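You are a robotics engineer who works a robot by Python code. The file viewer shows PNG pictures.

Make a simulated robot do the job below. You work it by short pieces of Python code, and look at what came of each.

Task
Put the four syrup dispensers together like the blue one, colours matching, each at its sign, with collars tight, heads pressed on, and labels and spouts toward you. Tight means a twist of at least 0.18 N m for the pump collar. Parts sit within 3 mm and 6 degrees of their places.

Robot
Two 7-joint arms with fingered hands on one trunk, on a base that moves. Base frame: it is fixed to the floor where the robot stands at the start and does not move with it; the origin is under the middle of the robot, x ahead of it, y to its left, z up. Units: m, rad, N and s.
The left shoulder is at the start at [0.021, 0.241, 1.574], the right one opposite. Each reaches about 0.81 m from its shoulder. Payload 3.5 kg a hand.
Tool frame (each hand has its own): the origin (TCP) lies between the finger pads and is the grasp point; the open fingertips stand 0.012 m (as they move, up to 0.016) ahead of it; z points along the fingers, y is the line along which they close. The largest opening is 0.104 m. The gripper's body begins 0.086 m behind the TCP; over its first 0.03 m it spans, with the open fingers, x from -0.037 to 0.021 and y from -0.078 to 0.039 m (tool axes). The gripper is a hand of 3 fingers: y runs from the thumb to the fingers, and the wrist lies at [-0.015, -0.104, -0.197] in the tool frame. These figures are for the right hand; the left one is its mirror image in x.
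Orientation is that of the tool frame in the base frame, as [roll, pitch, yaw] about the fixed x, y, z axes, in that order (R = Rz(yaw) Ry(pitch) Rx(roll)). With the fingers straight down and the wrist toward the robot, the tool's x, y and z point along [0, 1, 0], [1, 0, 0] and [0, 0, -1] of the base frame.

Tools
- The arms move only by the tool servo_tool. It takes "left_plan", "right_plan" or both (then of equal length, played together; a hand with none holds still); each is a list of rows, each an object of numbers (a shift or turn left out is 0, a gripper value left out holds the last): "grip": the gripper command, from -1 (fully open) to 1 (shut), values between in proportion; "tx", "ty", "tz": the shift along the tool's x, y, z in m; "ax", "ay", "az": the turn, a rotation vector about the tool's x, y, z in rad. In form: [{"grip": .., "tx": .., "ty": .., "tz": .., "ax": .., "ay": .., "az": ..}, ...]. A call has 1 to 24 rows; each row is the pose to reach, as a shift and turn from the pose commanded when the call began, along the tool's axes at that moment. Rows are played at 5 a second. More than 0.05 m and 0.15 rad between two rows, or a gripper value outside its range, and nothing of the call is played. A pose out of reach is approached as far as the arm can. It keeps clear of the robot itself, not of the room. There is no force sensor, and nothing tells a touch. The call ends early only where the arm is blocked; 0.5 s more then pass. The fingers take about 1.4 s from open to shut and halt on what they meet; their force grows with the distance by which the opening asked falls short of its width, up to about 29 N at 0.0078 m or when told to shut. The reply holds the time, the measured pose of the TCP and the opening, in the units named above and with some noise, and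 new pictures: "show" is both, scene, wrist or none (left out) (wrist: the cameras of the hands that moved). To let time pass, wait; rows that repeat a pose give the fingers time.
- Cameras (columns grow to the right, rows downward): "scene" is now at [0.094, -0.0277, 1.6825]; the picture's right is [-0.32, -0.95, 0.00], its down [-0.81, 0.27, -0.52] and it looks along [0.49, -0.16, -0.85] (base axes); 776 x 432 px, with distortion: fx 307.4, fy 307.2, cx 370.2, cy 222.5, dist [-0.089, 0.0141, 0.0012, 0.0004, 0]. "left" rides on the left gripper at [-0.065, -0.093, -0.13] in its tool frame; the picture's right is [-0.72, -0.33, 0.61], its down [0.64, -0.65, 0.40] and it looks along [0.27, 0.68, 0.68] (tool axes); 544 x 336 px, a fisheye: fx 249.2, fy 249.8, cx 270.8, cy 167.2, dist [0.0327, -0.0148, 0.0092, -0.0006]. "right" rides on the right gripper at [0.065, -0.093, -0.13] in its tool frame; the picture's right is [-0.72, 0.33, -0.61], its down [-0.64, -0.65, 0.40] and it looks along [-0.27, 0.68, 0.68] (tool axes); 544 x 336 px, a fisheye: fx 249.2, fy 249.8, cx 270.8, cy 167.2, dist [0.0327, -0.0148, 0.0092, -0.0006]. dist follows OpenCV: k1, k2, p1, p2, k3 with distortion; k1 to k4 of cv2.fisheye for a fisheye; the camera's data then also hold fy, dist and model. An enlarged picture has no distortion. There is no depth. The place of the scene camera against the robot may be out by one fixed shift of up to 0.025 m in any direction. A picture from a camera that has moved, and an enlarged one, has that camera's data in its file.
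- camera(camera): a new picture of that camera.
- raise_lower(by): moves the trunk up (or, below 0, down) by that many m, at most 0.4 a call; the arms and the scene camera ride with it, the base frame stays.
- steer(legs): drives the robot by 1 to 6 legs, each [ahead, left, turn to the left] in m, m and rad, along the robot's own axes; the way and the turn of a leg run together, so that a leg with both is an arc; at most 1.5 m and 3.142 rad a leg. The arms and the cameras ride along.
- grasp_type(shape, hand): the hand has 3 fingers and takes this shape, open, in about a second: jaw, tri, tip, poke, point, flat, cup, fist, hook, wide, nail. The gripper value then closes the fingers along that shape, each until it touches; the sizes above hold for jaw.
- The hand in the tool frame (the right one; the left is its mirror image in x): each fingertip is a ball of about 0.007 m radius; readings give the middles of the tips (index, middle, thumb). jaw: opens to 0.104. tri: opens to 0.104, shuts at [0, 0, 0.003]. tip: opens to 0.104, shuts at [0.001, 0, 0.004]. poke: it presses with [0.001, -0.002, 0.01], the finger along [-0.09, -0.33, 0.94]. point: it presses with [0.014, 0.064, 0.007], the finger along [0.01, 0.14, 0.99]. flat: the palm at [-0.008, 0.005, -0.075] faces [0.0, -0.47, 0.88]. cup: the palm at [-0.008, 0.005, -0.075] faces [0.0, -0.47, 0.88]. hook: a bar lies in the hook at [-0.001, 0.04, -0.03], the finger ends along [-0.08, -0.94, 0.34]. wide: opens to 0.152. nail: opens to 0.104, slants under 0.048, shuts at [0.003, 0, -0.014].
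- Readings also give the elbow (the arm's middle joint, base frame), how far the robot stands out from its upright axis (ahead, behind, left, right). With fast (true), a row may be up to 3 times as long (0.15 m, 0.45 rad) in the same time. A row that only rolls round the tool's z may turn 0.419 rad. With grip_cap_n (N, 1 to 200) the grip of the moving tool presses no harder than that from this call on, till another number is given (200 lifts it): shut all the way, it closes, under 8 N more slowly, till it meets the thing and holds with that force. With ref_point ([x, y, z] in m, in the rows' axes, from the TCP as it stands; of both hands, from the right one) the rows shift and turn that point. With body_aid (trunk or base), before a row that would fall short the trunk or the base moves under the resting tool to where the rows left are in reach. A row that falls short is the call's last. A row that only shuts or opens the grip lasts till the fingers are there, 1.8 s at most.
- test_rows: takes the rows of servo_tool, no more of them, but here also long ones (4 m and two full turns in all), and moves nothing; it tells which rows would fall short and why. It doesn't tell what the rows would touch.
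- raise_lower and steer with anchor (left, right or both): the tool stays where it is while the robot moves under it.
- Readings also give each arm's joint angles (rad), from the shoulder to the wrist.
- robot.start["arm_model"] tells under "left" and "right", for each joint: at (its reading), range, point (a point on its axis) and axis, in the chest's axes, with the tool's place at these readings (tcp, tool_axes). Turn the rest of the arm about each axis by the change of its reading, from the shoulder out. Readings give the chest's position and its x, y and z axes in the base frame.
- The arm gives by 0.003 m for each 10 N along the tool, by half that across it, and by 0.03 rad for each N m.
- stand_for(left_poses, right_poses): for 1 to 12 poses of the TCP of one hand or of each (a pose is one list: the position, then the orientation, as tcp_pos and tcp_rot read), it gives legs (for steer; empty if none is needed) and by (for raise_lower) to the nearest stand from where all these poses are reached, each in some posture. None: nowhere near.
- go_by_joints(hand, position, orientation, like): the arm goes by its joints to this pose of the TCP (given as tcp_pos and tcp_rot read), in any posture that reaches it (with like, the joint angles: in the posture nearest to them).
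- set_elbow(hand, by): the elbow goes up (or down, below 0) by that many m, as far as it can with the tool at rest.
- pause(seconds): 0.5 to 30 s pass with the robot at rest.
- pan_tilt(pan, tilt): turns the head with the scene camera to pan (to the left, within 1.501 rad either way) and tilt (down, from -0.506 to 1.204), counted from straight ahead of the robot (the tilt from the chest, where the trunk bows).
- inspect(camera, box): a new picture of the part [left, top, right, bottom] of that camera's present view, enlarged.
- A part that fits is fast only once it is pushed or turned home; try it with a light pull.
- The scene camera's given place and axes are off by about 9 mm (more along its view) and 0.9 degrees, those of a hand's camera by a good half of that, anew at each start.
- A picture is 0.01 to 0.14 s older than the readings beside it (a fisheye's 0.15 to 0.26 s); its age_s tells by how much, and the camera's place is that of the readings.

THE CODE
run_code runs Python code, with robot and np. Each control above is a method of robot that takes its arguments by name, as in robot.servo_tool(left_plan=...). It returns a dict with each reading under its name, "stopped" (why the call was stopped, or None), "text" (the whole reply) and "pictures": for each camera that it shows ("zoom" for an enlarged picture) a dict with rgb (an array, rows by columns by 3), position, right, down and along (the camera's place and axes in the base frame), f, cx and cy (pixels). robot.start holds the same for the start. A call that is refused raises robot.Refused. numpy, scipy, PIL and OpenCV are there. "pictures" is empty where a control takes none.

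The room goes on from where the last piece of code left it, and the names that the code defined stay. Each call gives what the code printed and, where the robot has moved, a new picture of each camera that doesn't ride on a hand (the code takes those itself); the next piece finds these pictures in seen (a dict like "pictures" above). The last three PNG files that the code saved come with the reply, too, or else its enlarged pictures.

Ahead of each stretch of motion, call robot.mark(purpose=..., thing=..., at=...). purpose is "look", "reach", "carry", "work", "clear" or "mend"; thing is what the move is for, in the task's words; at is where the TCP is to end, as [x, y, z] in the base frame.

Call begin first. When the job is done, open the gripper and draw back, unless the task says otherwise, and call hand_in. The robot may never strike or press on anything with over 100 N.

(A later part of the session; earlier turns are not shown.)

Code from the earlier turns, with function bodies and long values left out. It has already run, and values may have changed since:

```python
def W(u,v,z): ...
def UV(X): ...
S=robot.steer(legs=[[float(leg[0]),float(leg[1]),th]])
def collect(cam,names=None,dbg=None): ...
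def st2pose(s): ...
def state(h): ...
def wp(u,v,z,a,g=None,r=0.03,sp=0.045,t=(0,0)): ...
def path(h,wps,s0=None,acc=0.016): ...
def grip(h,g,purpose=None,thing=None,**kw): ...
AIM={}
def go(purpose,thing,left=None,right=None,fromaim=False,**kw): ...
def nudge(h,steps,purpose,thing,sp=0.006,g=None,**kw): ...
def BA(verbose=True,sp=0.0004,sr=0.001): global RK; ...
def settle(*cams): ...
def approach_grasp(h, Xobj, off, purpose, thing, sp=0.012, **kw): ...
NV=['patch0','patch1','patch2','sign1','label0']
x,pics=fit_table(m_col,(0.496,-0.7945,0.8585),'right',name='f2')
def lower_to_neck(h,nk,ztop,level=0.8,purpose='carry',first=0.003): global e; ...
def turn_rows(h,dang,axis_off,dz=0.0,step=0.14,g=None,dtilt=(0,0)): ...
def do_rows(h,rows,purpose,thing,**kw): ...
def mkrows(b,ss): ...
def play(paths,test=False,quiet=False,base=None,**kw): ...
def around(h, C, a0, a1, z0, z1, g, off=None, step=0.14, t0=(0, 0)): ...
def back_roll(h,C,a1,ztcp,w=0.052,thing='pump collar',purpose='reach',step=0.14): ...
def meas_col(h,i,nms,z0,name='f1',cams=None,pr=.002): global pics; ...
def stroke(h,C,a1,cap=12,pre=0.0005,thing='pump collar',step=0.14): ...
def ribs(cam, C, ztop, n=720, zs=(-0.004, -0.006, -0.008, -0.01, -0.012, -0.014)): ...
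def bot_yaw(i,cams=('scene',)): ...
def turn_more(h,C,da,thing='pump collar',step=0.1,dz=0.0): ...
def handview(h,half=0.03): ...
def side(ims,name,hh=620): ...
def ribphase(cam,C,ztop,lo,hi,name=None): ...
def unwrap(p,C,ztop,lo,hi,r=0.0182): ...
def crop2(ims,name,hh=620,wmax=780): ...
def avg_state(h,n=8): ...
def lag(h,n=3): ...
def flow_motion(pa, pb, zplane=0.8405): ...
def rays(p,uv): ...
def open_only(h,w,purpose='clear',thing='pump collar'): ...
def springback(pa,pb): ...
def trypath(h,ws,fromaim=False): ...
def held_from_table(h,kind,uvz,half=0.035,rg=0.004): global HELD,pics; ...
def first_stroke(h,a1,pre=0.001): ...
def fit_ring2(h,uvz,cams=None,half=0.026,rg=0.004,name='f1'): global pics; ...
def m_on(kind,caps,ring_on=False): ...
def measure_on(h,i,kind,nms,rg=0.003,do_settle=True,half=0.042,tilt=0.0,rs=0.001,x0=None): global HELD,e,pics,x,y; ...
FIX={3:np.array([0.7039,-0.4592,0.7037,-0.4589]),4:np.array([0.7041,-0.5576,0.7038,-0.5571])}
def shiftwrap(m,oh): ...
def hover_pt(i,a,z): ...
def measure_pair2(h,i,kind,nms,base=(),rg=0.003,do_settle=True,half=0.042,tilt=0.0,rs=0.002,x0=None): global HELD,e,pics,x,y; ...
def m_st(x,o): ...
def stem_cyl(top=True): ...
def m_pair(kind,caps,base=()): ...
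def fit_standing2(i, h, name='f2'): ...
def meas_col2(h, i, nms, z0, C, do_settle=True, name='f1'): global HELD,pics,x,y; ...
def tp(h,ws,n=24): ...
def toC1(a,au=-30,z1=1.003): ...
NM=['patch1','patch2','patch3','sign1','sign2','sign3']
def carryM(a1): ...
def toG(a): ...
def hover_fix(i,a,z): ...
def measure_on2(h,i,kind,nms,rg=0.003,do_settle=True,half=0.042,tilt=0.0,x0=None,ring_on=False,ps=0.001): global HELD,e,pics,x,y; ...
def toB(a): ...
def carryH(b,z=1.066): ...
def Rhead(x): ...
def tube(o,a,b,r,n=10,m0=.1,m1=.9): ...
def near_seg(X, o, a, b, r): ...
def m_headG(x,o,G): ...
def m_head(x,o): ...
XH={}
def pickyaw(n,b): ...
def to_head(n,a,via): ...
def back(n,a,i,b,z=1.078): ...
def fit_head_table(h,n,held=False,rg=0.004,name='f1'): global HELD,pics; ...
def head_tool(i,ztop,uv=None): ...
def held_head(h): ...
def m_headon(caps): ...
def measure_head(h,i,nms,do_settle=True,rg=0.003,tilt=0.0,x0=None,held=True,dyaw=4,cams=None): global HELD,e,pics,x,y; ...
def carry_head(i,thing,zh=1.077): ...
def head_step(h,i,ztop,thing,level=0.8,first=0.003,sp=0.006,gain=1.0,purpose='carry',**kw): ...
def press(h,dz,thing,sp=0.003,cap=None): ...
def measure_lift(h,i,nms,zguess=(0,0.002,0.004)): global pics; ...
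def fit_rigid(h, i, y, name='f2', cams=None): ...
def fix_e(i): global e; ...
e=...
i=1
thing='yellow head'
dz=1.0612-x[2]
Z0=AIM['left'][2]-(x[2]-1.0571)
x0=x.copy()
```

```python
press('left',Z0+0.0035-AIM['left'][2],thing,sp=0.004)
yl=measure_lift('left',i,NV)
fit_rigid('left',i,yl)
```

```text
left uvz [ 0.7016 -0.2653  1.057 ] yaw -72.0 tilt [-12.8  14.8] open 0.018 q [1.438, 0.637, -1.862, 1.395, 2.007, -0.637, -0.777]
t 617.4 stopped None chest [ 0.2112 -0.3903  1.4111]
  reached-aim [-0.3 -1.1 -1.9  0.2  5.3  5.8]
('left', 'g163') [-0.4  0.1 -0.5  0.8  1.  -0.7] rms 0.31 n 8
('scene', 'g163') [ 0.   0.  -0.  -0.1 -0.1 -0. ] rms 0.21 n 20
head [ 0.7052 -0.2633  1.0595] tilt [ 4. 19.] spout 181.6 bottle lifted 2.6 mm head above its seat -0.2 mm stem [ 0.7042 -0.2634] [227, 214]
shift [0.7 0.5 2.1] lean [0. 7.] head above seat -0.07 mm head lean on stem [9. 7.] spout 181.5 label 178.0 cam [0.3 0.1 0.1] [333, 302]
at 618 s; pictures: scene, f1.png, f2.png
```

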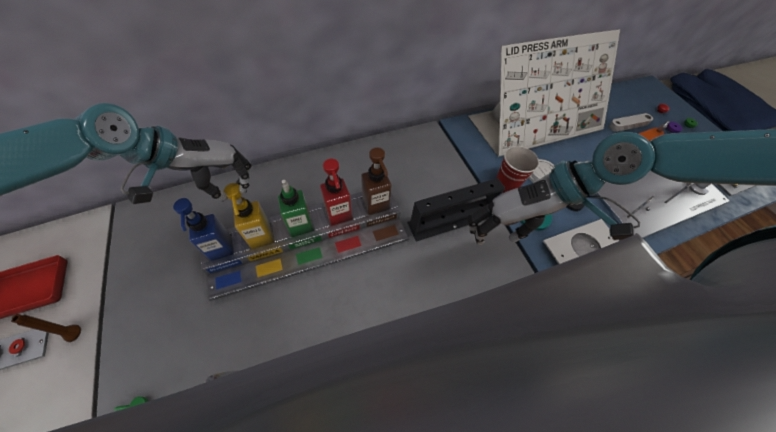

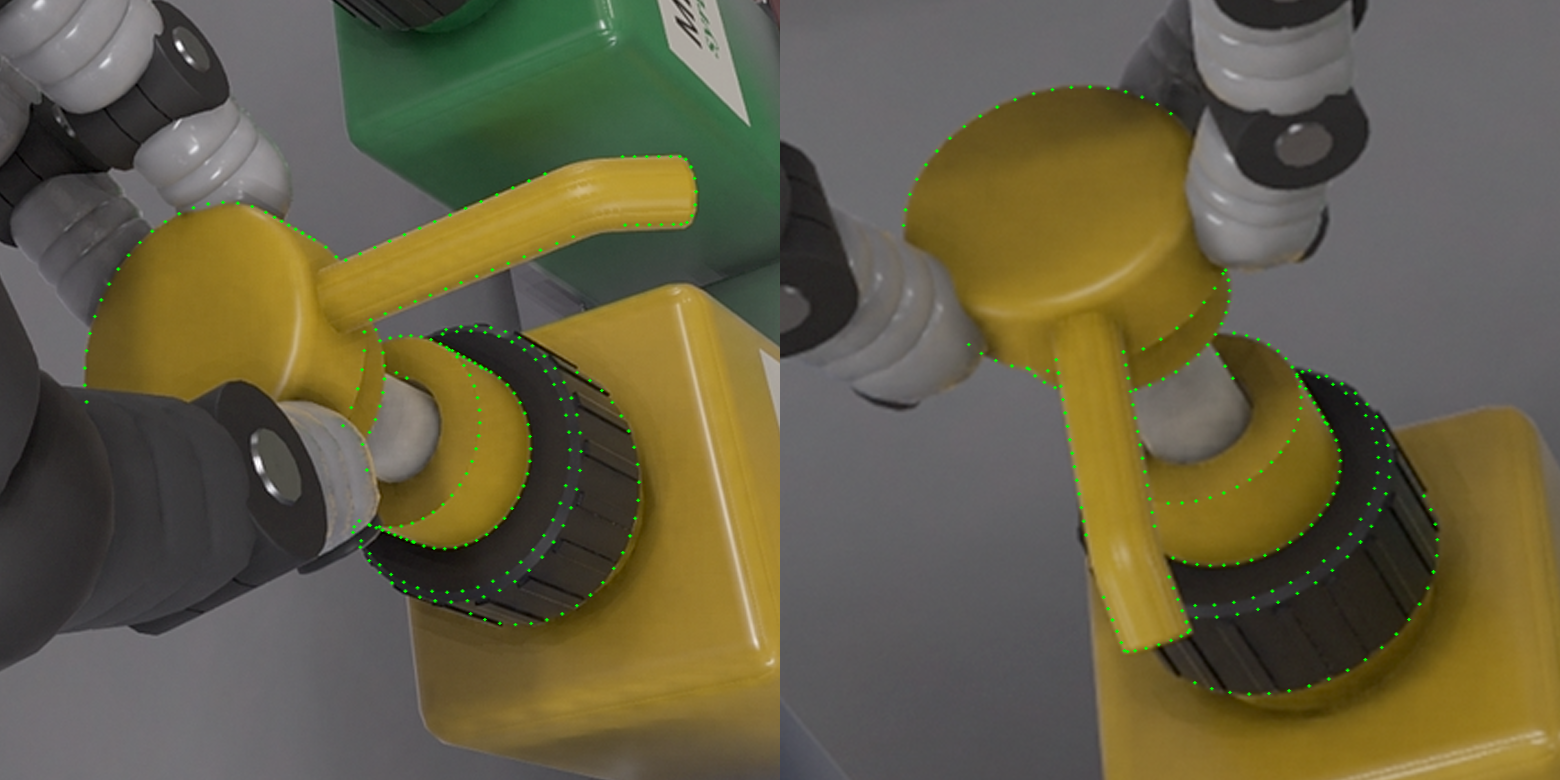

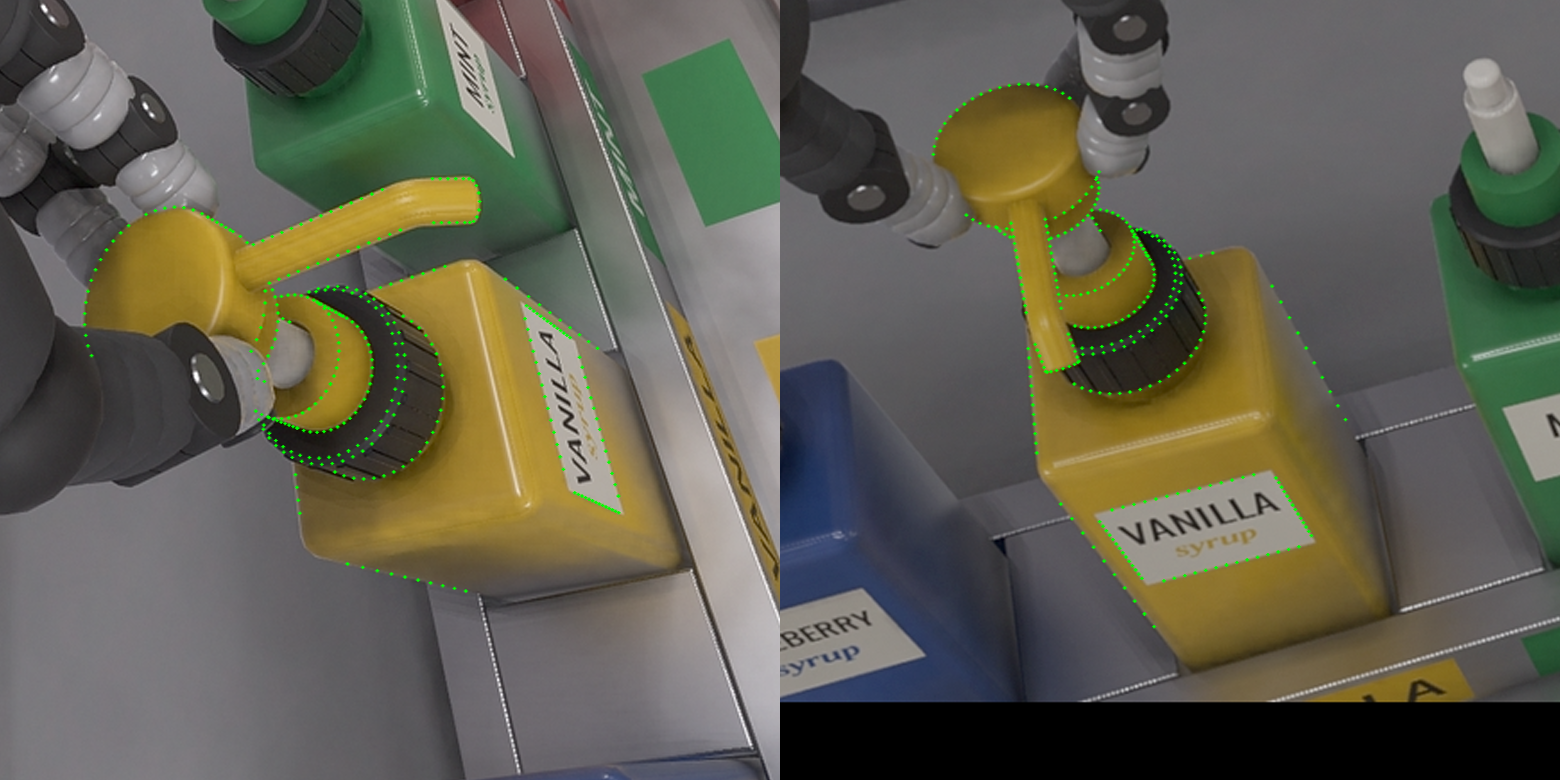

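```python
press('left',Z0-0.0005-AIM['left'][2],thing,sp=0.003)
open_only('left',0.054,thing=thing)
s=state('left')
n='green';i=2
for b in(65,70,75,80):
    a=pickyaw(n,b)
    ws=to_head(n,a,[wp(0.66,-0.235,1.115,-65,r=0.04),wp(0.55,-0.09,1.09,-42,r=0.08)]);ws[0]['s'][2]=1.095
    print(b,a,tp('left',ws),'|',tp('left',ws+back(n,a,i,b)))
for b in(-70,-80):
    a=pickyaw(n,b)
    print(b,a)
```

```text
left uvz [ 0.7037 -0.2657  1.0554] yaw -72.0 tilt [-14.1  12.3] open 0.018 q [1.431, 0.634, -1.859, 1.388, 2.005, -0.635, -0.782]
t 618.6 stopped None chest [ 0.2094 -0.391   1.4103]
  reached-aim [ 1.8 -1.5  0.5  0.2  4.   3.3]
left uvz [ 0.7033 -0.2654  1.0536] yaw -72.1 tilt [-11.5  14.2] open 0.0541 q [1.431, 0.634, -1.861, 1.388, 2.005, -0.635, -0.782]
t 620.0 stopped None chest [ 0.2097 -0.3909  1.4102]
[[-0.0054, 0.0344, 0.0051], [0.0109, 0.0342, 0.004], [0.0008, -0.0361, 0.0033]]
65 -33.44328780292372 ok | short at [ 0.64 -0.28  1.11] yaw 45: the arm would meet the robot's body
70 -28.44328780292372 ok | short at [ 0.64 -0.28  1.11] yaw 50: the arm would meet the robot's body
75 -23.44328780292372 ok | short at [ 0.64 -0.28  1.11] yaw 55: the arm would meet the robot's body
80 -18.44328780292372 ok | ok
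-70 -168.44328780292372
-80 -178.44328780292372
at 620 s; pictures: scene
```

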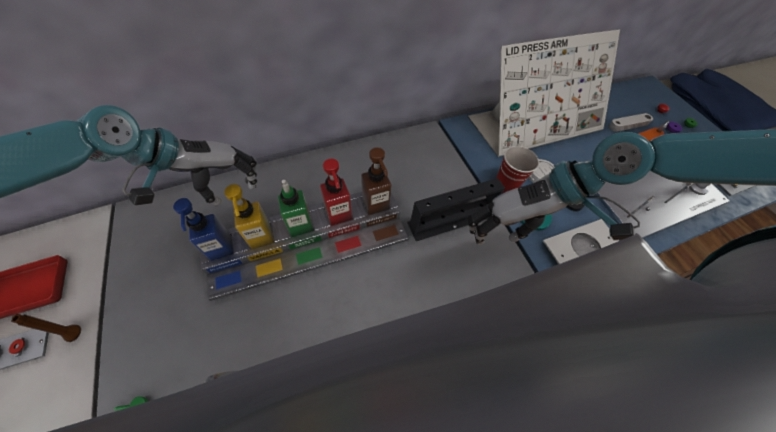

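```python
def back2(n,a,i,b,vias,z=1.078):
    u,v=XH[n][:2];f=FIX[i]
    return [wp(u,v,0.858,a,r=0.001),wp(u,v,0.95,a)]+[wp(p[0],p[1],p[2],a+(b-a)*p[3],r=0.08) for p in vias]+[wp(f[0]-0.01,f[1],1.11,b,r=0.02),wp(f[0],f[1],z,b,r=0.001),wp(f[0],f[1],1.045,b)]
for b in(55,65,75,80,85):
    a=pickyaw(n,b)
    ws=to_head(n,a,[wp(0.66,-0.235,1.115,-65,r=0.04),wp(0.55,-0.09,1.09,-42,r=0.08)]);ws[0]['s'][2]=1.095
    for vias in ([(0.56,-0.16,1.11,0.5)],[(0.58,-0.12,1.10,0.8)],[(0.6,-0.12,1.10,1.0)],[(0.6,-0.2,1.10,0.2)],[(0.56,-0.08,1.10,0.4),(0.69,-0.22,1.115,0.8)]):
        print(b,round(a),vias,tp('left',ws+back2(n,a,i,b,vias)))
for b in(-40,-50,-60):
    a=pickyaw(n,b)
    ws=to_head(n,a,[wp(0.66,-0.235,1.115,-80,r=0.04),wp(0.55,-0.09,1.09,-105,r=0.08)]);ws[0]['s'][2]=1.095
    print(b,round(a),tp('left',ws),tp('left',ws+back(n,a,i,b)))
```

```text
55 -43 [(0.56, -0.16, 1.11, 0.5)] short at [ 0.683 -0.345  1.11 ] yaw 51: the arm would meet the robot's body
55 -43 [(0.58, -0.12, 1.1, 0.8)] short at [ 0.667 -0.303  1.108] yaw 50: the arm would meet the robot's body
55 -43 [(0.6, -0.12, 1.1, 1.0)] short at [ 0.655 -0.26   1.106] yaw 55: the arm would meet the robot's body
55 -43 [(0.6, -0.2, 1.1, 0.2)] short at [ 0.689 -0.352  1.109] yaw 51: the arm would meet the robot's body
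55 -43 [(0.56, -0.08, 1.1, 0.4), (0.69, -0.22, 1.115, 0.8)] short at [ 0.694 -0.341  1.111] yaw 52: the arm would meet the robot's body
65 -33 [(0.56, -0.16, 1.11, 0.5)] short at [ 0.64 -0.28  1.11] yaw 45: the arm would meet the robot's body
65 -33 [(0.58, -0.12, 1.1, 0.8)] short at [ 0.629 -0.223  1.104] yaw 54: the arm would meet the robot's body
65 -33 [(0.6, -0.12, 1.1, 1.0)] short at [ 0.638 -0.218  1.104] yaw 65: the arm would meet the robot's body
65 -33 [(0.6, -0.2, 1.1, 0.2)] short at [ 0.689 -0.352  1.109] yaw 61: the arm would meet the robot's body
65 -33 [(0.56, -0.08, 1.1, 0.4), (0.69, -0.22, 1.115, 0.8)] short at [ 0.692 -0.297  1.112] yaw 56: the arm would meet the robot's body
75 -23 [(0.56, -0.16, 1.11, 0.5)] short at [ 0.64 -0.28  1.11] yaw 55: the arm would meet the robot's body
75 -23 [(0.58, -0.12, 1.1, 0.8)] short at [ 0.61  -0.184  1.103] yaw 60: the arm would meet the robot's body
75 -23 [(0.6, -0.12, 1.1, 1.0)] short at [ 0.603 -0.138  1.096] yaw 72: the arm would meet the robot's body
75 -23 [(0.6, -0.2, 1.1, 0.2)] short at [ 0.67  -0.32   1.107] yaw 55: the arm would meet the robot's body
75 -23 [(0.56, -0.08, 1.1, 0.4), (0.69, -0.22, 1.115, 0.8)] short at [ 0.692 -0.297  1.112] yaw 66: the arm would meet the robot's body
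80 -18 [(0.56, -0.16, 1.11, 0.5)] ok
80 -18 [(0.58, -0.12, 1.1, 0.8)] ok
80 -18 [(0.6, -0.12, 1.1, 1.0)] ok
80 -18 [(0.6, -0.2, 1.1, 0.2)] ok
80 -18 [(0.56, -0.08, 1.1, 0.4), (0.69, -0.22, 1.115, 0.8)] ok
85 -13 [(0.56, -0.16, 1.11, 0.5)] ok
85 -13 [(0.58, -0.12, 1.1, 0.8)] ok
85 -13 [(0.6, -0.12, 1.1, 1.0)] ok
85 -13 [(0.6, -0.2, 1.1, 0.2)] ok
85 -13 [(0.56, -0.08, 1.1, 0.4), (0.69, -0.22, 1.115, 0.8)] ok
-40 -138 ok ok
-50 -148 ok ok
-60 -158 ok ok
at 620 s; pictures: scene
```

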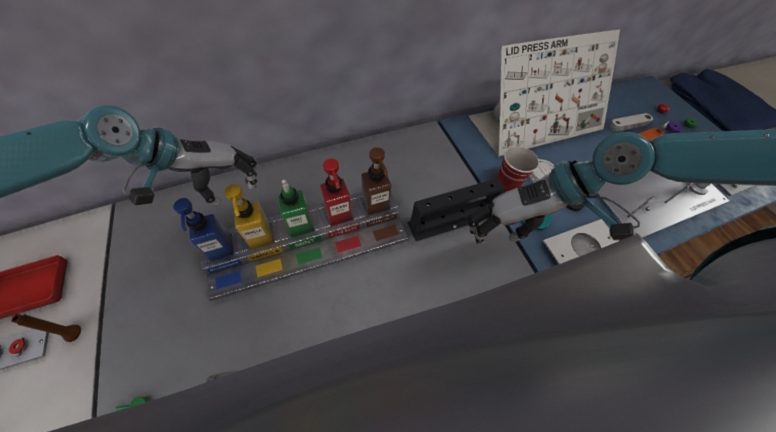

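```python
for b in(-60,-66,-72,-78,-84):
    a=pickyaw(n,b)
    if a>0:a-=360
    for via in ([wp(0.66,-0.235,1.115,-80,r=0.04),wp(0.55,-0.09,1.09,-115,r=0.08)],[wp(0.66,-0.235,1.115,-78,r=0.04),wp(0.53,-0.07,1.07,-125,r=0.08)]):
        ws=to_head(n,a,via);ws[0]['s'][2]=1.095
        print(b,round(a),tp('left',ws),tp('left',ws+back(n,a,i,b)))
```

```text
-60 -158 ok ok
-60 -158 ok ok
-66 -164 ok ok
-66 -164 ok ok
-72 -170 ok ok
-72 -170 ok ok
-78 -176 ok ok
-78 -176 ok ok
-84 -182 ok ok
-84 -182 ok ok
at 620 s; pictures: scene
```

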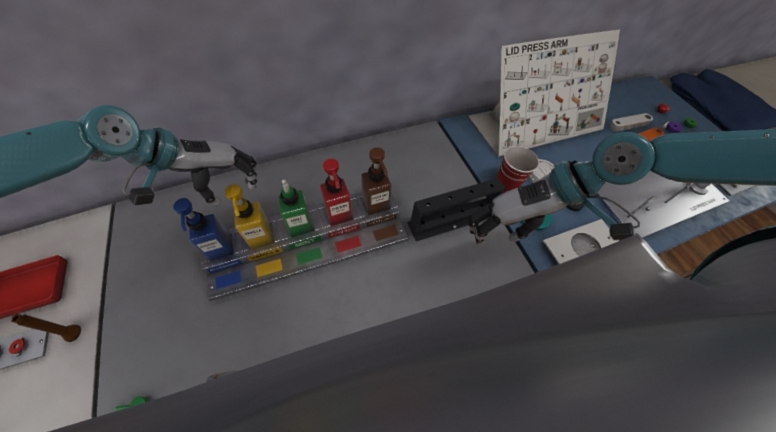

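```python
from PIL import Image
p=robot.inspect(camera='scene',box=[0,240,200,432])['pictures']['zoom']
Image.fromarray(p['rgb']).save('f1.png')
def bp(p,c,r,z):
    d=np.array(p['along'])+np.array(p['right'])*(c-p['cx'])/p['f']+np.array(p['down'])*(r-p['cy'])/p['f'];o=np.array(p['position']);return UV(o+d*(z-o[2])/d[2])
h_,w_=p['rgb'].shape[:2];print(w_,h_)
for fr in[(0.08,0.42),(0.37,0.48),(0.66,0.85),(0.5,0.6)]: print(fr,bp(p,fr[0]*w_,fr[1]*h_,0.85))
```

```text
776 436
(0.08, 0.42) [0.7317 0.4107 0.85  ]
(0.37, 0.48) [0.6243 0.1779 0.85  ]
(0.66, 0.85) [ 0.3995 -0.0469  0.85  ]
(0.5, 0.6) [0.5362 0.0723 0.85  ]
at 620 s; pictures: f1.png
```

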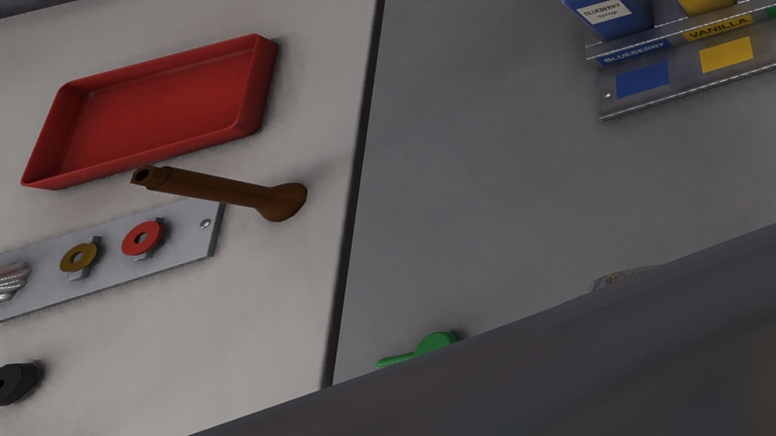

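```python
B=bp(p,285,203,0.84);print(B)
for z in np.arange(0.9,1.15,0.025): print(round(z,3),bp(p,143,176,z)[:2]-B[:2])
b=-72;a=pickyaw(n,b)
ws=to_head(n,a,[wp(0.66,-0.235,1.115,-78,r=0.04),wp(0.53,-0.08,1.08,-120,r=0.08)]);ws[0]['s'][2]=1.095
P=path('left',ws+back(n,a,i,b),AIM['left'])
for nm,off in(('cam',[-0.065,-0.093,-0.13]),('wrist',[0.015,-0.104,-0.197])):
    Q=np.array([UV(st2pose(q[:6])[0]+st2pose(q[:6])[1]@np.array(off)) for q in P]);d=np.linalg.norm(Q[:,:2]-B[:2],axis=1);k=d.argmin();print(nm,d[k],Q[k])
print(tp('left',ws+back(n,a,i,b)))
```

```text
[0.6369 0.1903 0.84  ]
0.9 [0.045  0.0849]
0.925 [0.0298 0.0569]
0.95 [0.0146 0.0288]
0.975 [-0.0006  0.0008]
1.0 [-0.0158 -0.0272]
1.025 [-0.031  -0.0552]
1.05 [-0.0461 -0.0833]
1.075 [-0.0613 -0.1113]
1.1 [-0.0765 -0.1393]
1.125 [-0.0917 -0.1674]
cam 0.15641941778840476 [0.5029 0.1096 1.1341]
wrist 0.17838855360297268 [0.5645 0.0272 1.2292]
ok
at 620 s; pictures: scene
```

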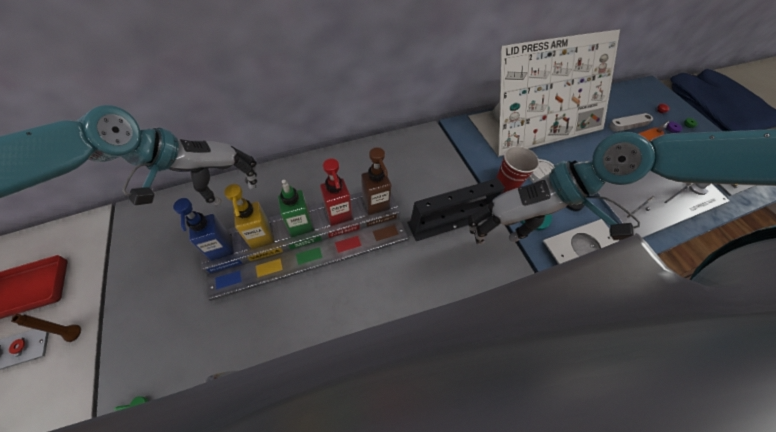

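```python
thing='green head'
go('reach',thing,left=ws,fromaim=True)
settle('left','scene')
collect('scene',NM)
BA(0)
xb=fit_head_table('left',n,rg=0.006)
print(S['left_fingertips'])
```

```text
left uvz [0.4175 0.0392 0.921 ] yaw -170.7 tilt [-2.6  3.2] open 0.0543 q [1.117, 1.145, -2.014, 1.536, 1.756, -1.25, -2.672]
t 624.1 stopped None chest [ 0.2111 -0.3912  1.4133]
  reached-aim [ 1.8  1.   1.  -5.  -2.6  3.2]
('scene', 'g164') [-0.   0.   0.1  0.1 -0.  -0.1] rms 0.32 n 24
green [0.4161 0.0389 0.861 ] tilt [-0. -0.] spout 82.0 [116]
[[-0.0054, 0.0344, 0.0051], [0.0109, 0.0342, 0.004], [0.0008, -0.0361, 0.0033]]
at 625 s; pictures: scene, f1.png
```

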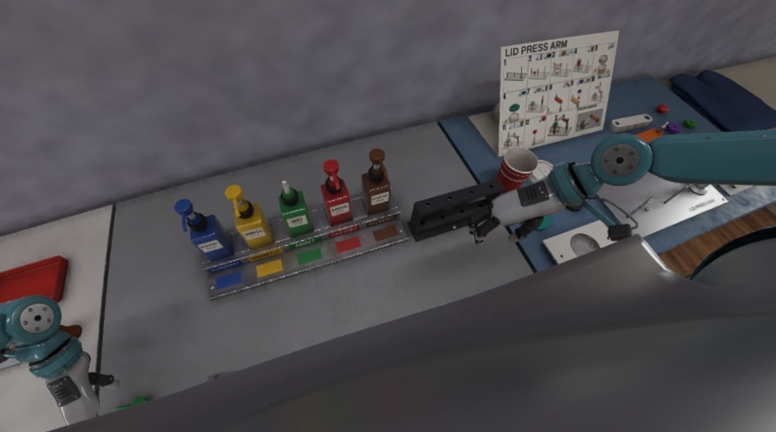

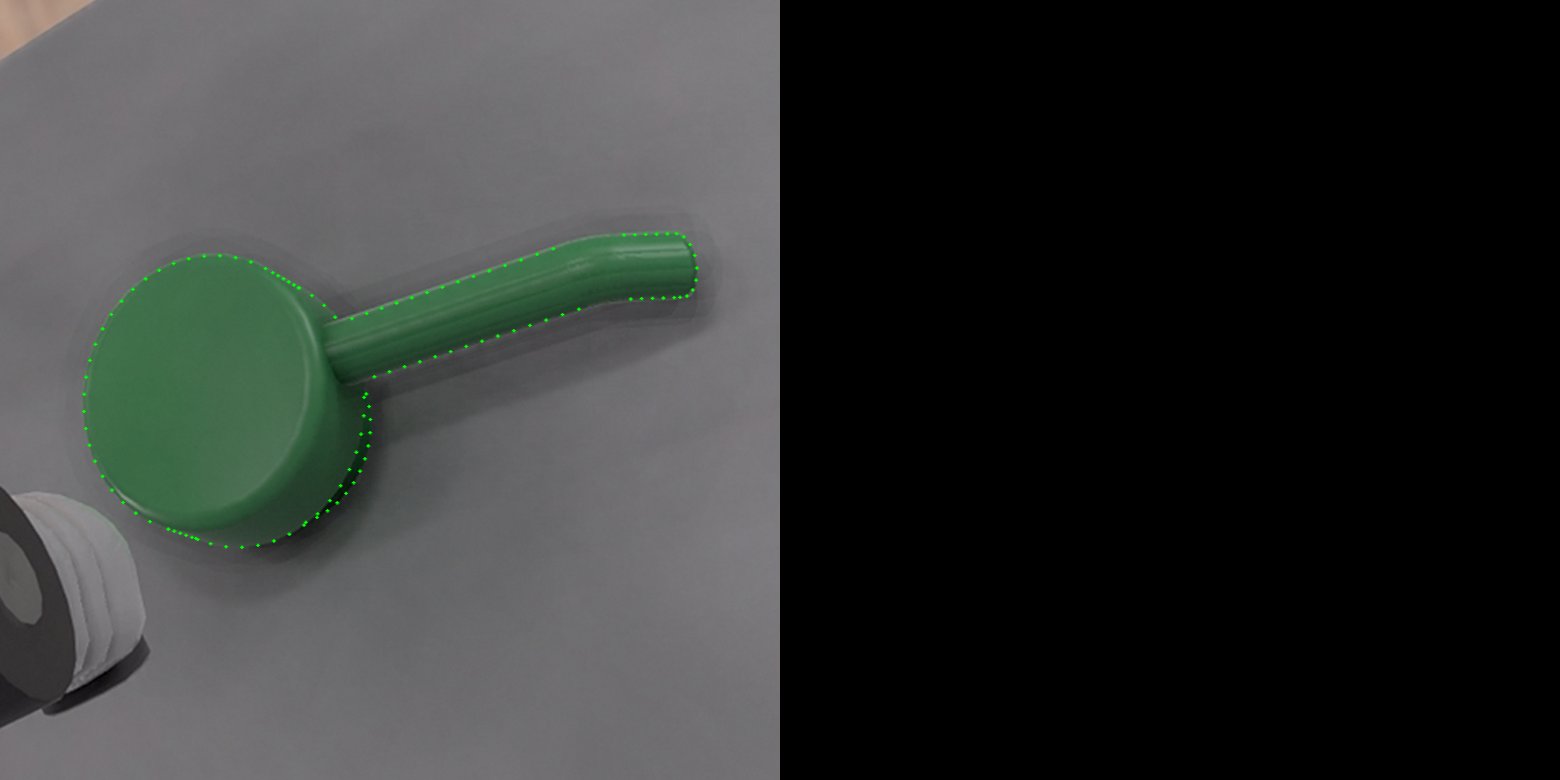

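```python
approach_grasp('left',W(*xb[:3]),[0.002,-0.0012,-0.002],'reach',thing,sp=0.02)
grip('left',1,grip_cap_n=12)
settle('left')
xg=fit_head_table('left',n,held=True)
ws=carry_head(i,thing)
for w in ws: print(np.round(w['s'][:3],4),np.degrees(w['s'][3]))
```

```text
shift [ -2.7664   0.8438 -61.8961]
left uvz [0.4134 0.0417 0.8591] yaw -170.7 tilt [-0.3  1.6] open 0.0543 q [0.983, 0.986, -2.037, 1.295, 1.827, -1.131, -2.779]
t 625.8 stopped None chest [ 0.2111 -0.391   1.4135]
  reached-aim [ 0.4  2.6  1.  -5.  -0.3  1.6]
left uvz [0.4133 0.0404 0.8591] yaw -170.6 tilt [-0.3  1.6] open 0.0223 q [0.986, 0.988, -2.039, 1.299, 1.827, -1.129, -2.777]
t 627.5 stopped None chest [ 0.2112 -0.391   1.4135]
[[-0.0054, 0.0155, 0.0053], [0.0108, 0.0157, 0.0042], [-0.0001, -0.0247, 0.0027]]
green [0.4166 0.0393 0.8608] tilt [-1. -1.] spout 79.4 [87]
held [ 2.4 -2.7 -2.2]
place yaw -70.20842069165569 ok
[0.4133 0.0403 0.94  ] -170.61516177490682
[ 0.56   -0.0811  1.1   ] -130.45246534160637
[ 0.6878 -0.3544  1.11  ] -70.20842069165569
[ 0.7028 -0.3644  1.0898] -70.20842069165569
[ 0.7028 -0.3644  1.0748] -70.20842069165569
at 628 s; pictures: scene, f1.png
```

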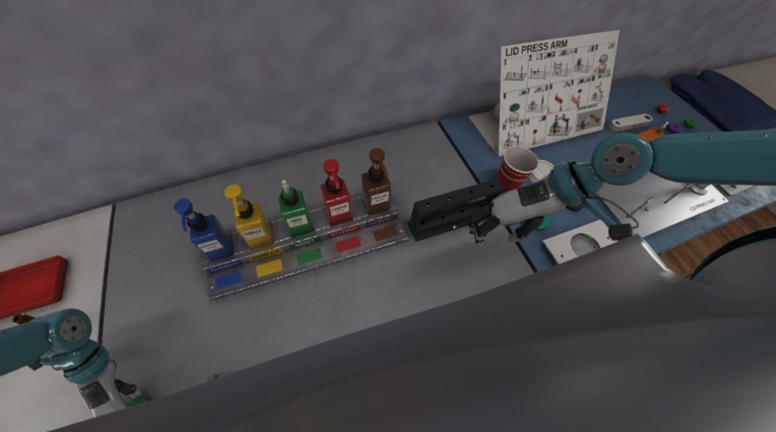

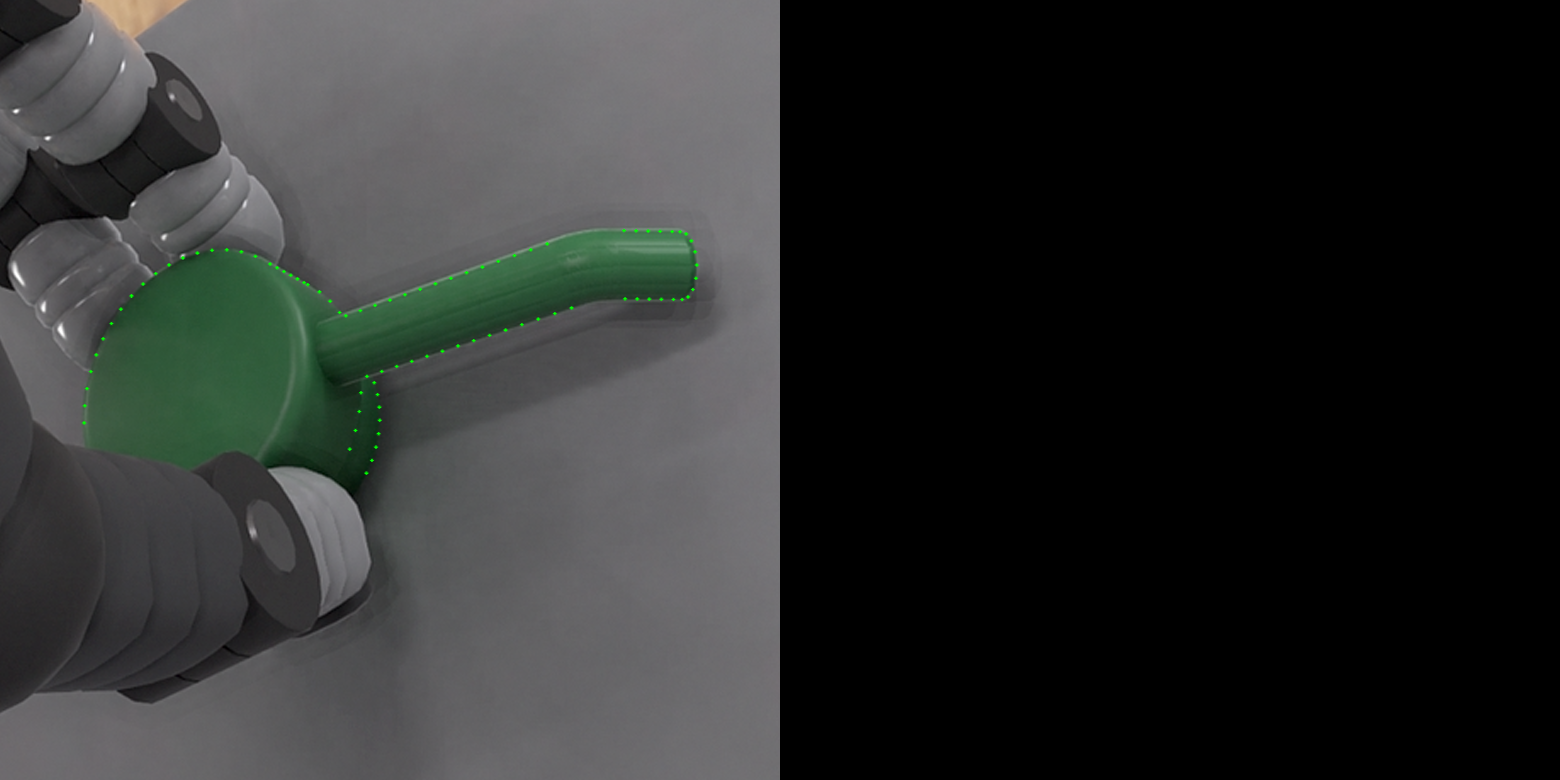

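```python
r=go('carry',thing,left=ws,fromaim=True)
measure_head('left',i,NM,tilt=0.02,rg=0.004)
fix_e(i)
print(bot_yaw(i) if False else '')
```

```text
left uvz [ 0.7033 -0.3681  1.0738] yaw -70.3 tilt [-3.9  6.1] open 0.0208 q [1.517, 0.391, -1.943, 1.37, 1.859, -0.548, -0.419]
t 632.4 stopped None chest [ 0.2098 -0.3913  1.4135]
  reached-aim [ 0.5 -3.7 -1.  -2.4 -0.6  6.2]
('left', 'g166') [-0.4  0.1  0.4 -0.3  0.8 -0.8] rms 0.50 n 8
('scene', 'g166') [-0.  -0.   0.   0.1  0.  -0.1] rms 0.23 n 24
head [ 0.7045 -0.3634  1.0764] tilt [ 39. -15.] spout 181.5 stem [ 0.7039 -0.3612] collar [ 0.7036 -0.3613] camshift [0.3 0.4 0.2] [317, 288] 
 stem - hub bottom [-0.99  1.31] hub z 1.0556 held [ 2.2 -2.5 -2.1] [[-0.006, 0.0154, 0.0041], [0.0108, 0.0157, 0.0042], [-0.0004, -0.0224, 0.0032]]
  by the collar: stem - hub [-1.08  1.36]
at 633 s; pictures: scene, f1.png
```

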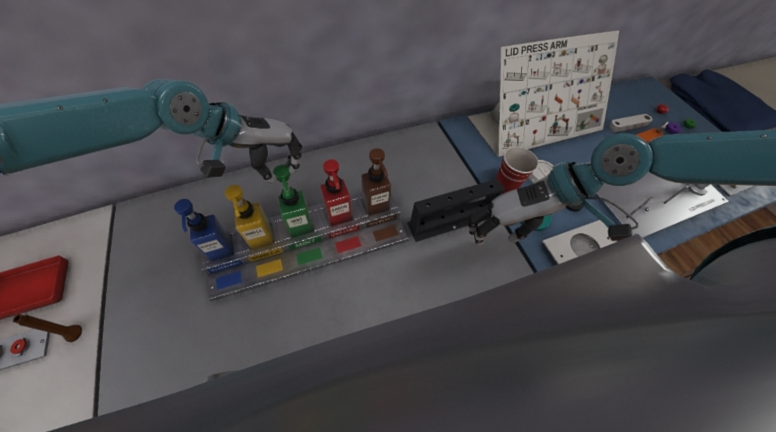

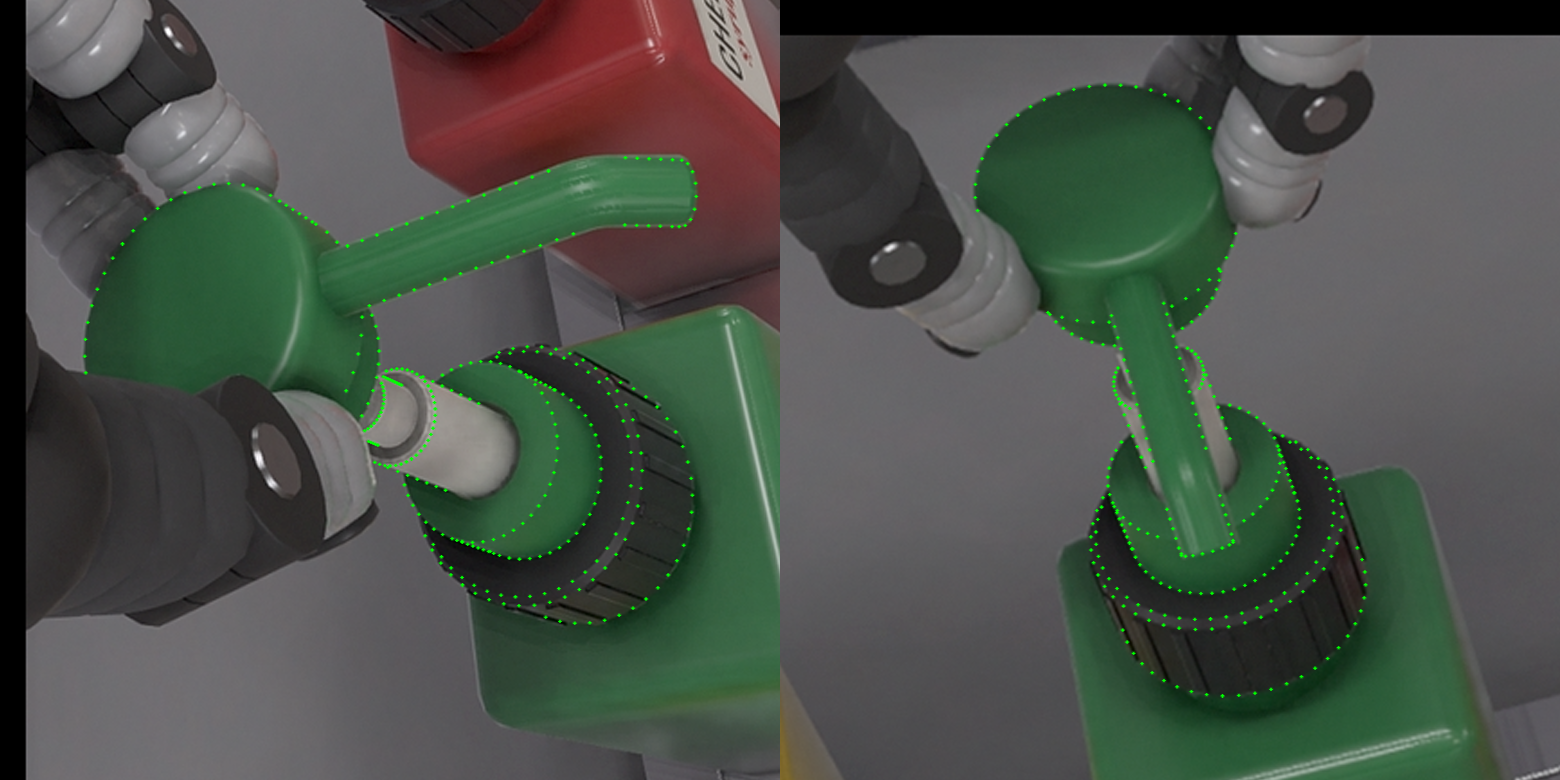

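```python
head_step('left',i,1.068,thing,level=0.7)
measure_head('left',i,NM,tilt=0.02)
fix_e(i)
```

```text
shift [ -1.    1.9  -8.3 -26.1 -26.8  11.8]
left uvz [ 0.7017 -0.3638  1.0661] yaw -71.9 tilt [-24.5  15.2] open 0.0208 q [1.475, 0.4, -1.915, 1.337, 1.92, -0.557, -0.532]
t 634.0 stopped None chest [ 0.2107 -0.3904  1.4141]
  reached-aim [-0.1 -1.3 -0.5 -4.1  5.6  3.5]
('left', 'g167') [ 0.2  0.4  0.4  0.2 -0.7  0.2] rms 0.44 n 8
('scene', 'g167') [-0.   0.   0.1  0.1 -0.  -0.1] rms 0.30 n 24
head [ 0.7036 -0.3606  1.0684] tilt [ 12. -14.] spout 180.0 stem [ 0.7042 -0.3614] collar [ 0.7037 -0.3612] camshift [ 0.2 -0.3 -0.1] [269, 257] 
 stem - hub bottom [ 0.33 -1.05] hub z 1.0476 held [ 2.5 -3.1 -2.4] [[-0.006, 0.0154, 0.0041], [0.0108, 0.0157, 0.0042], [-0.0004, -0.0224, 0.0032]]
  by the collar: stem - hub [-0.08 -0.75]
at 635 s; pictures: scene, f1.png
```

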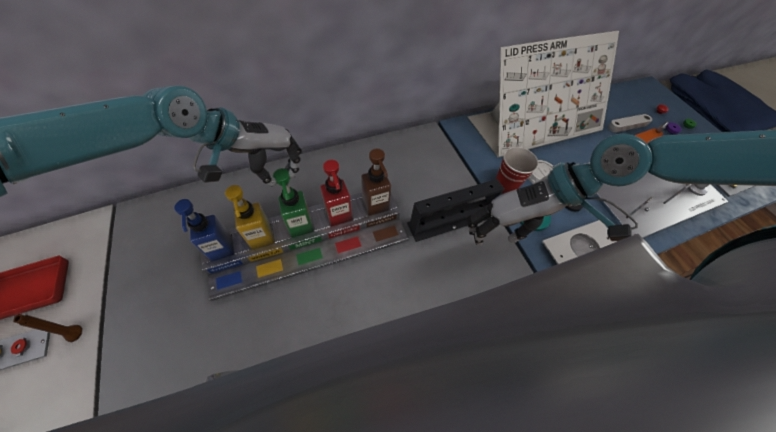

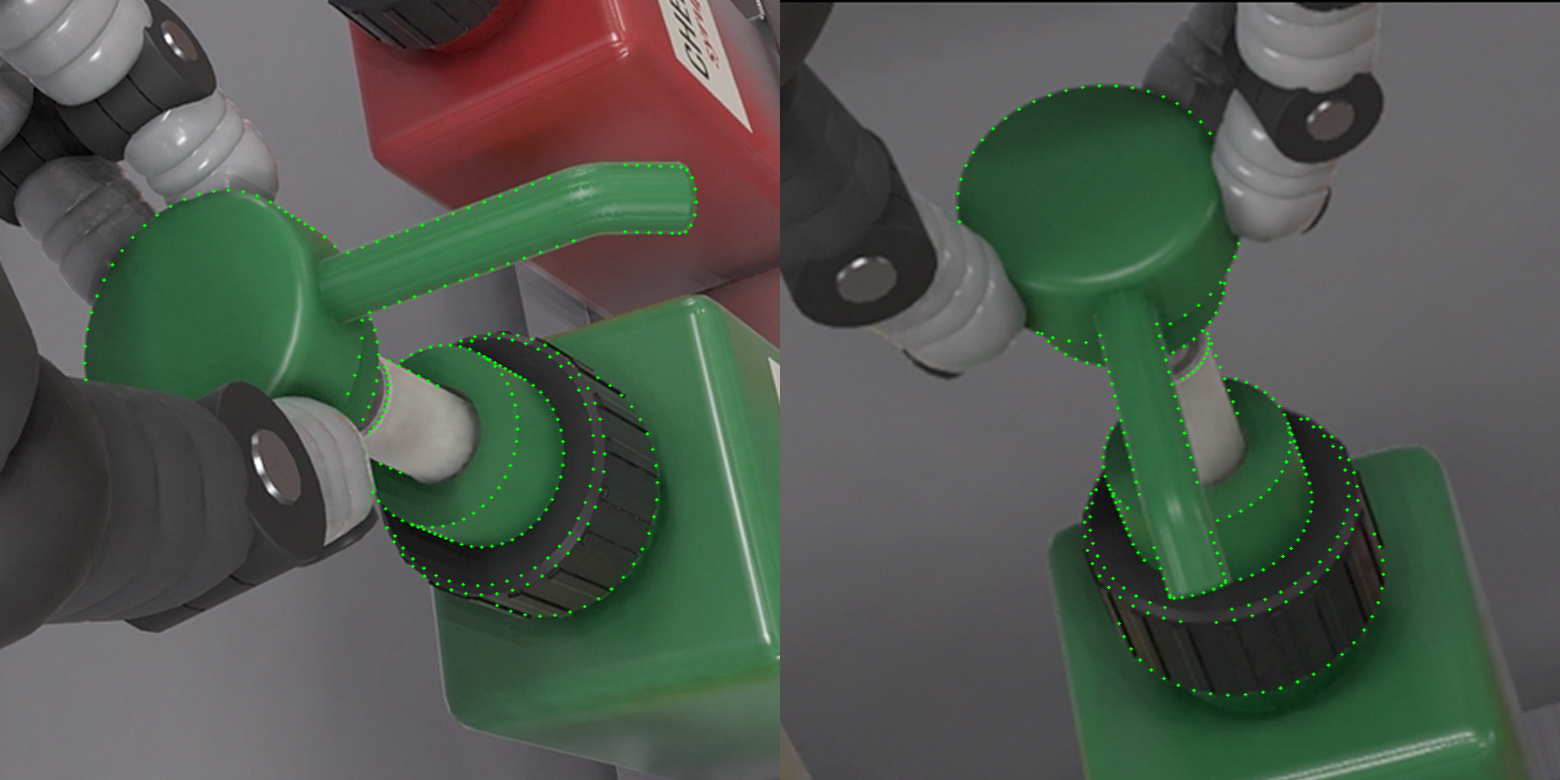

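```python
dz=1.0612-x[2];ee=e.copy();xk=x.copy()
print(bot_yaw(i));x=xk
nudge('left',[[ee[0],ee[1],-0.001],[ee[0],ee[1],dz]],'carry',thing,sp=0.004)
measure_head('left',i,NM,tilt=0.02)
fix_e(i)
```

```text
bottle 2 neck [ 0.7038 -0.3614  0.9965] yaw -0.7 tilt [15.  5.] [113]
[ 0.7038 -0.3614  0.9965]
left uvz [ 0.7008 -0.3656  1.0606] yaw -71.9 tilt [-24.5  15.2] open 0.0208 q [1.459, 0.393, -1.913, 1.323, 1.916, -0.552, -0.539]
t 635.3 stopped None chest [ 0.2107 -0.3904  1.414 ]
  reached-aim [-1.  -2.3  1.3 -4.1  5.6  3.5]
('left', 'g168') [ 0.4  0.5 -0.2  1.4 -0.7 -0.7] rms 0.39 n 8
('scene', 'g168') [-0.  -0.   0.1  0.1 -0.  -0.2] rms 0.27 n 24
head [ 0.7035 -0.3614  1.0615] tilt [  9. -12.] spout 180.0 stem [ 0.7039 -0.3611] collar [ 0.7037 -0.3612] camshift [-0.2  0.4  0.6] [244, 245] 
 stem - hub bottom [0.12 0.09] hub z 1.0407 held [ 2.7 -2.4 -1.8] [[-0.006, 0.0154, 0.0041], [0.0108, 0.0157, 0.0042], [-0.0004, -0.0224, 0.0032]]
  by the collar: stem - hub [0.08 0.09]
at 636 s; pictures: scene, f1.png
```

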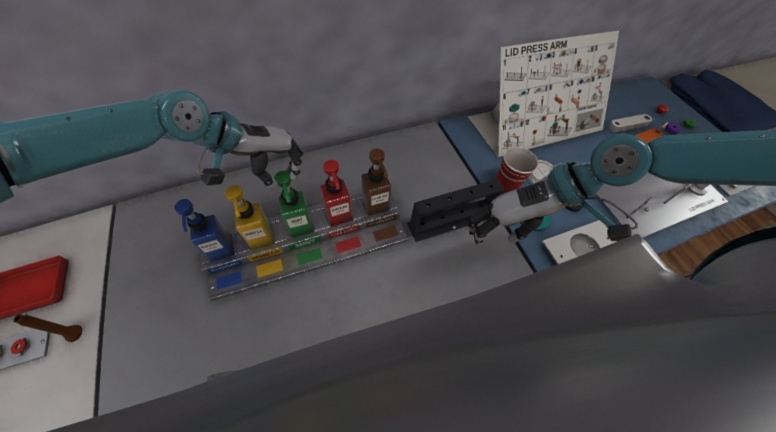

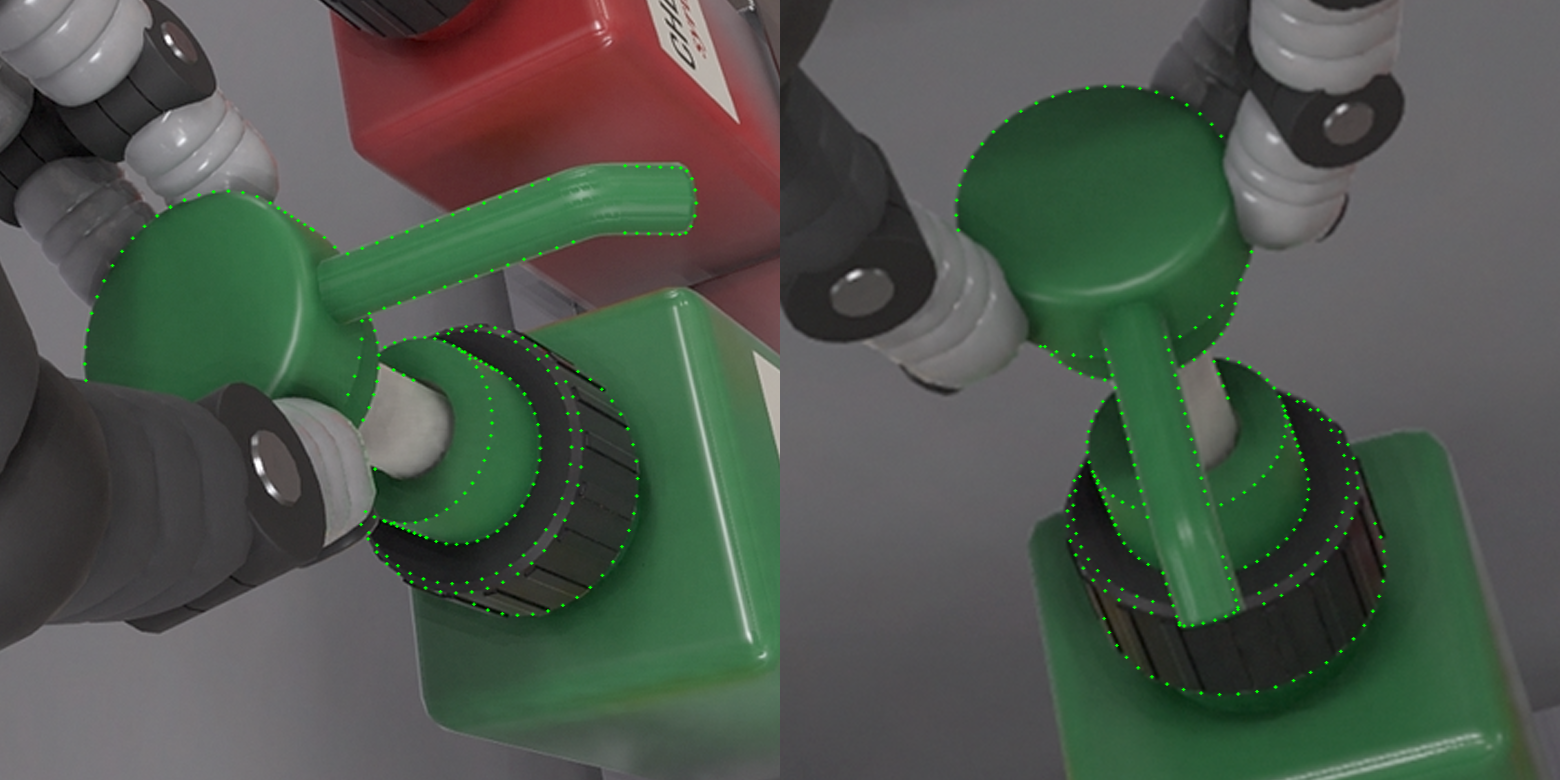

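```python
Z0=AIM['left'][2]-(x[2]-1.0571)
press('left',Z0-0.006-AIM['left'][2],thing,sp=0.003,cap=25)
x0=x.copy();x0[2]=1.0572
measure_head('left',i,NM,tilt=0.02,x0=x0)
```

```text
left uvz [ 0.7023 -0.3646  1.0544] yaw -71.7 tilt [-28.4  10.6] open 0.0177 q [1.44, 0.389, -1.906, 1.309, 1.915, -0.546, -0.552]
t 636.7 stopped None chest [ 0.2091 -0.3914  1.4137]
  reached-aim [ 0.5 -1.3  5.5 -0.1  1.7 -1. ]
('left', 'g169') [-0.5 -0.9  0.7 -2.7  0.7 -0.7] rms 0.36 n 8
('scene', 'g169') [ 0.  -0.  -0.   0.2  0.  -0.3] rms 0.27 n 24
head [ 0.7043 -0.3615  1.0568] tilt [ 2. 12.] spout 180.2 stem [ 0.7042 -0.3614] collar [ 0.704  -0.3615] camshift [ 0.1  0.5 -0.4] [239, 243] 
 stem - hub bottom [0.12 0.  ] hub z 1.0360 held [ 3.3 -2.5 -3.2] [[-0.0054, 0.014, 0.0037], [0.0114, 0.0152, 0.0045], [0.0003, -0.0223, 0.0026]]
at 637 s; pictures: scene, f1.png
```

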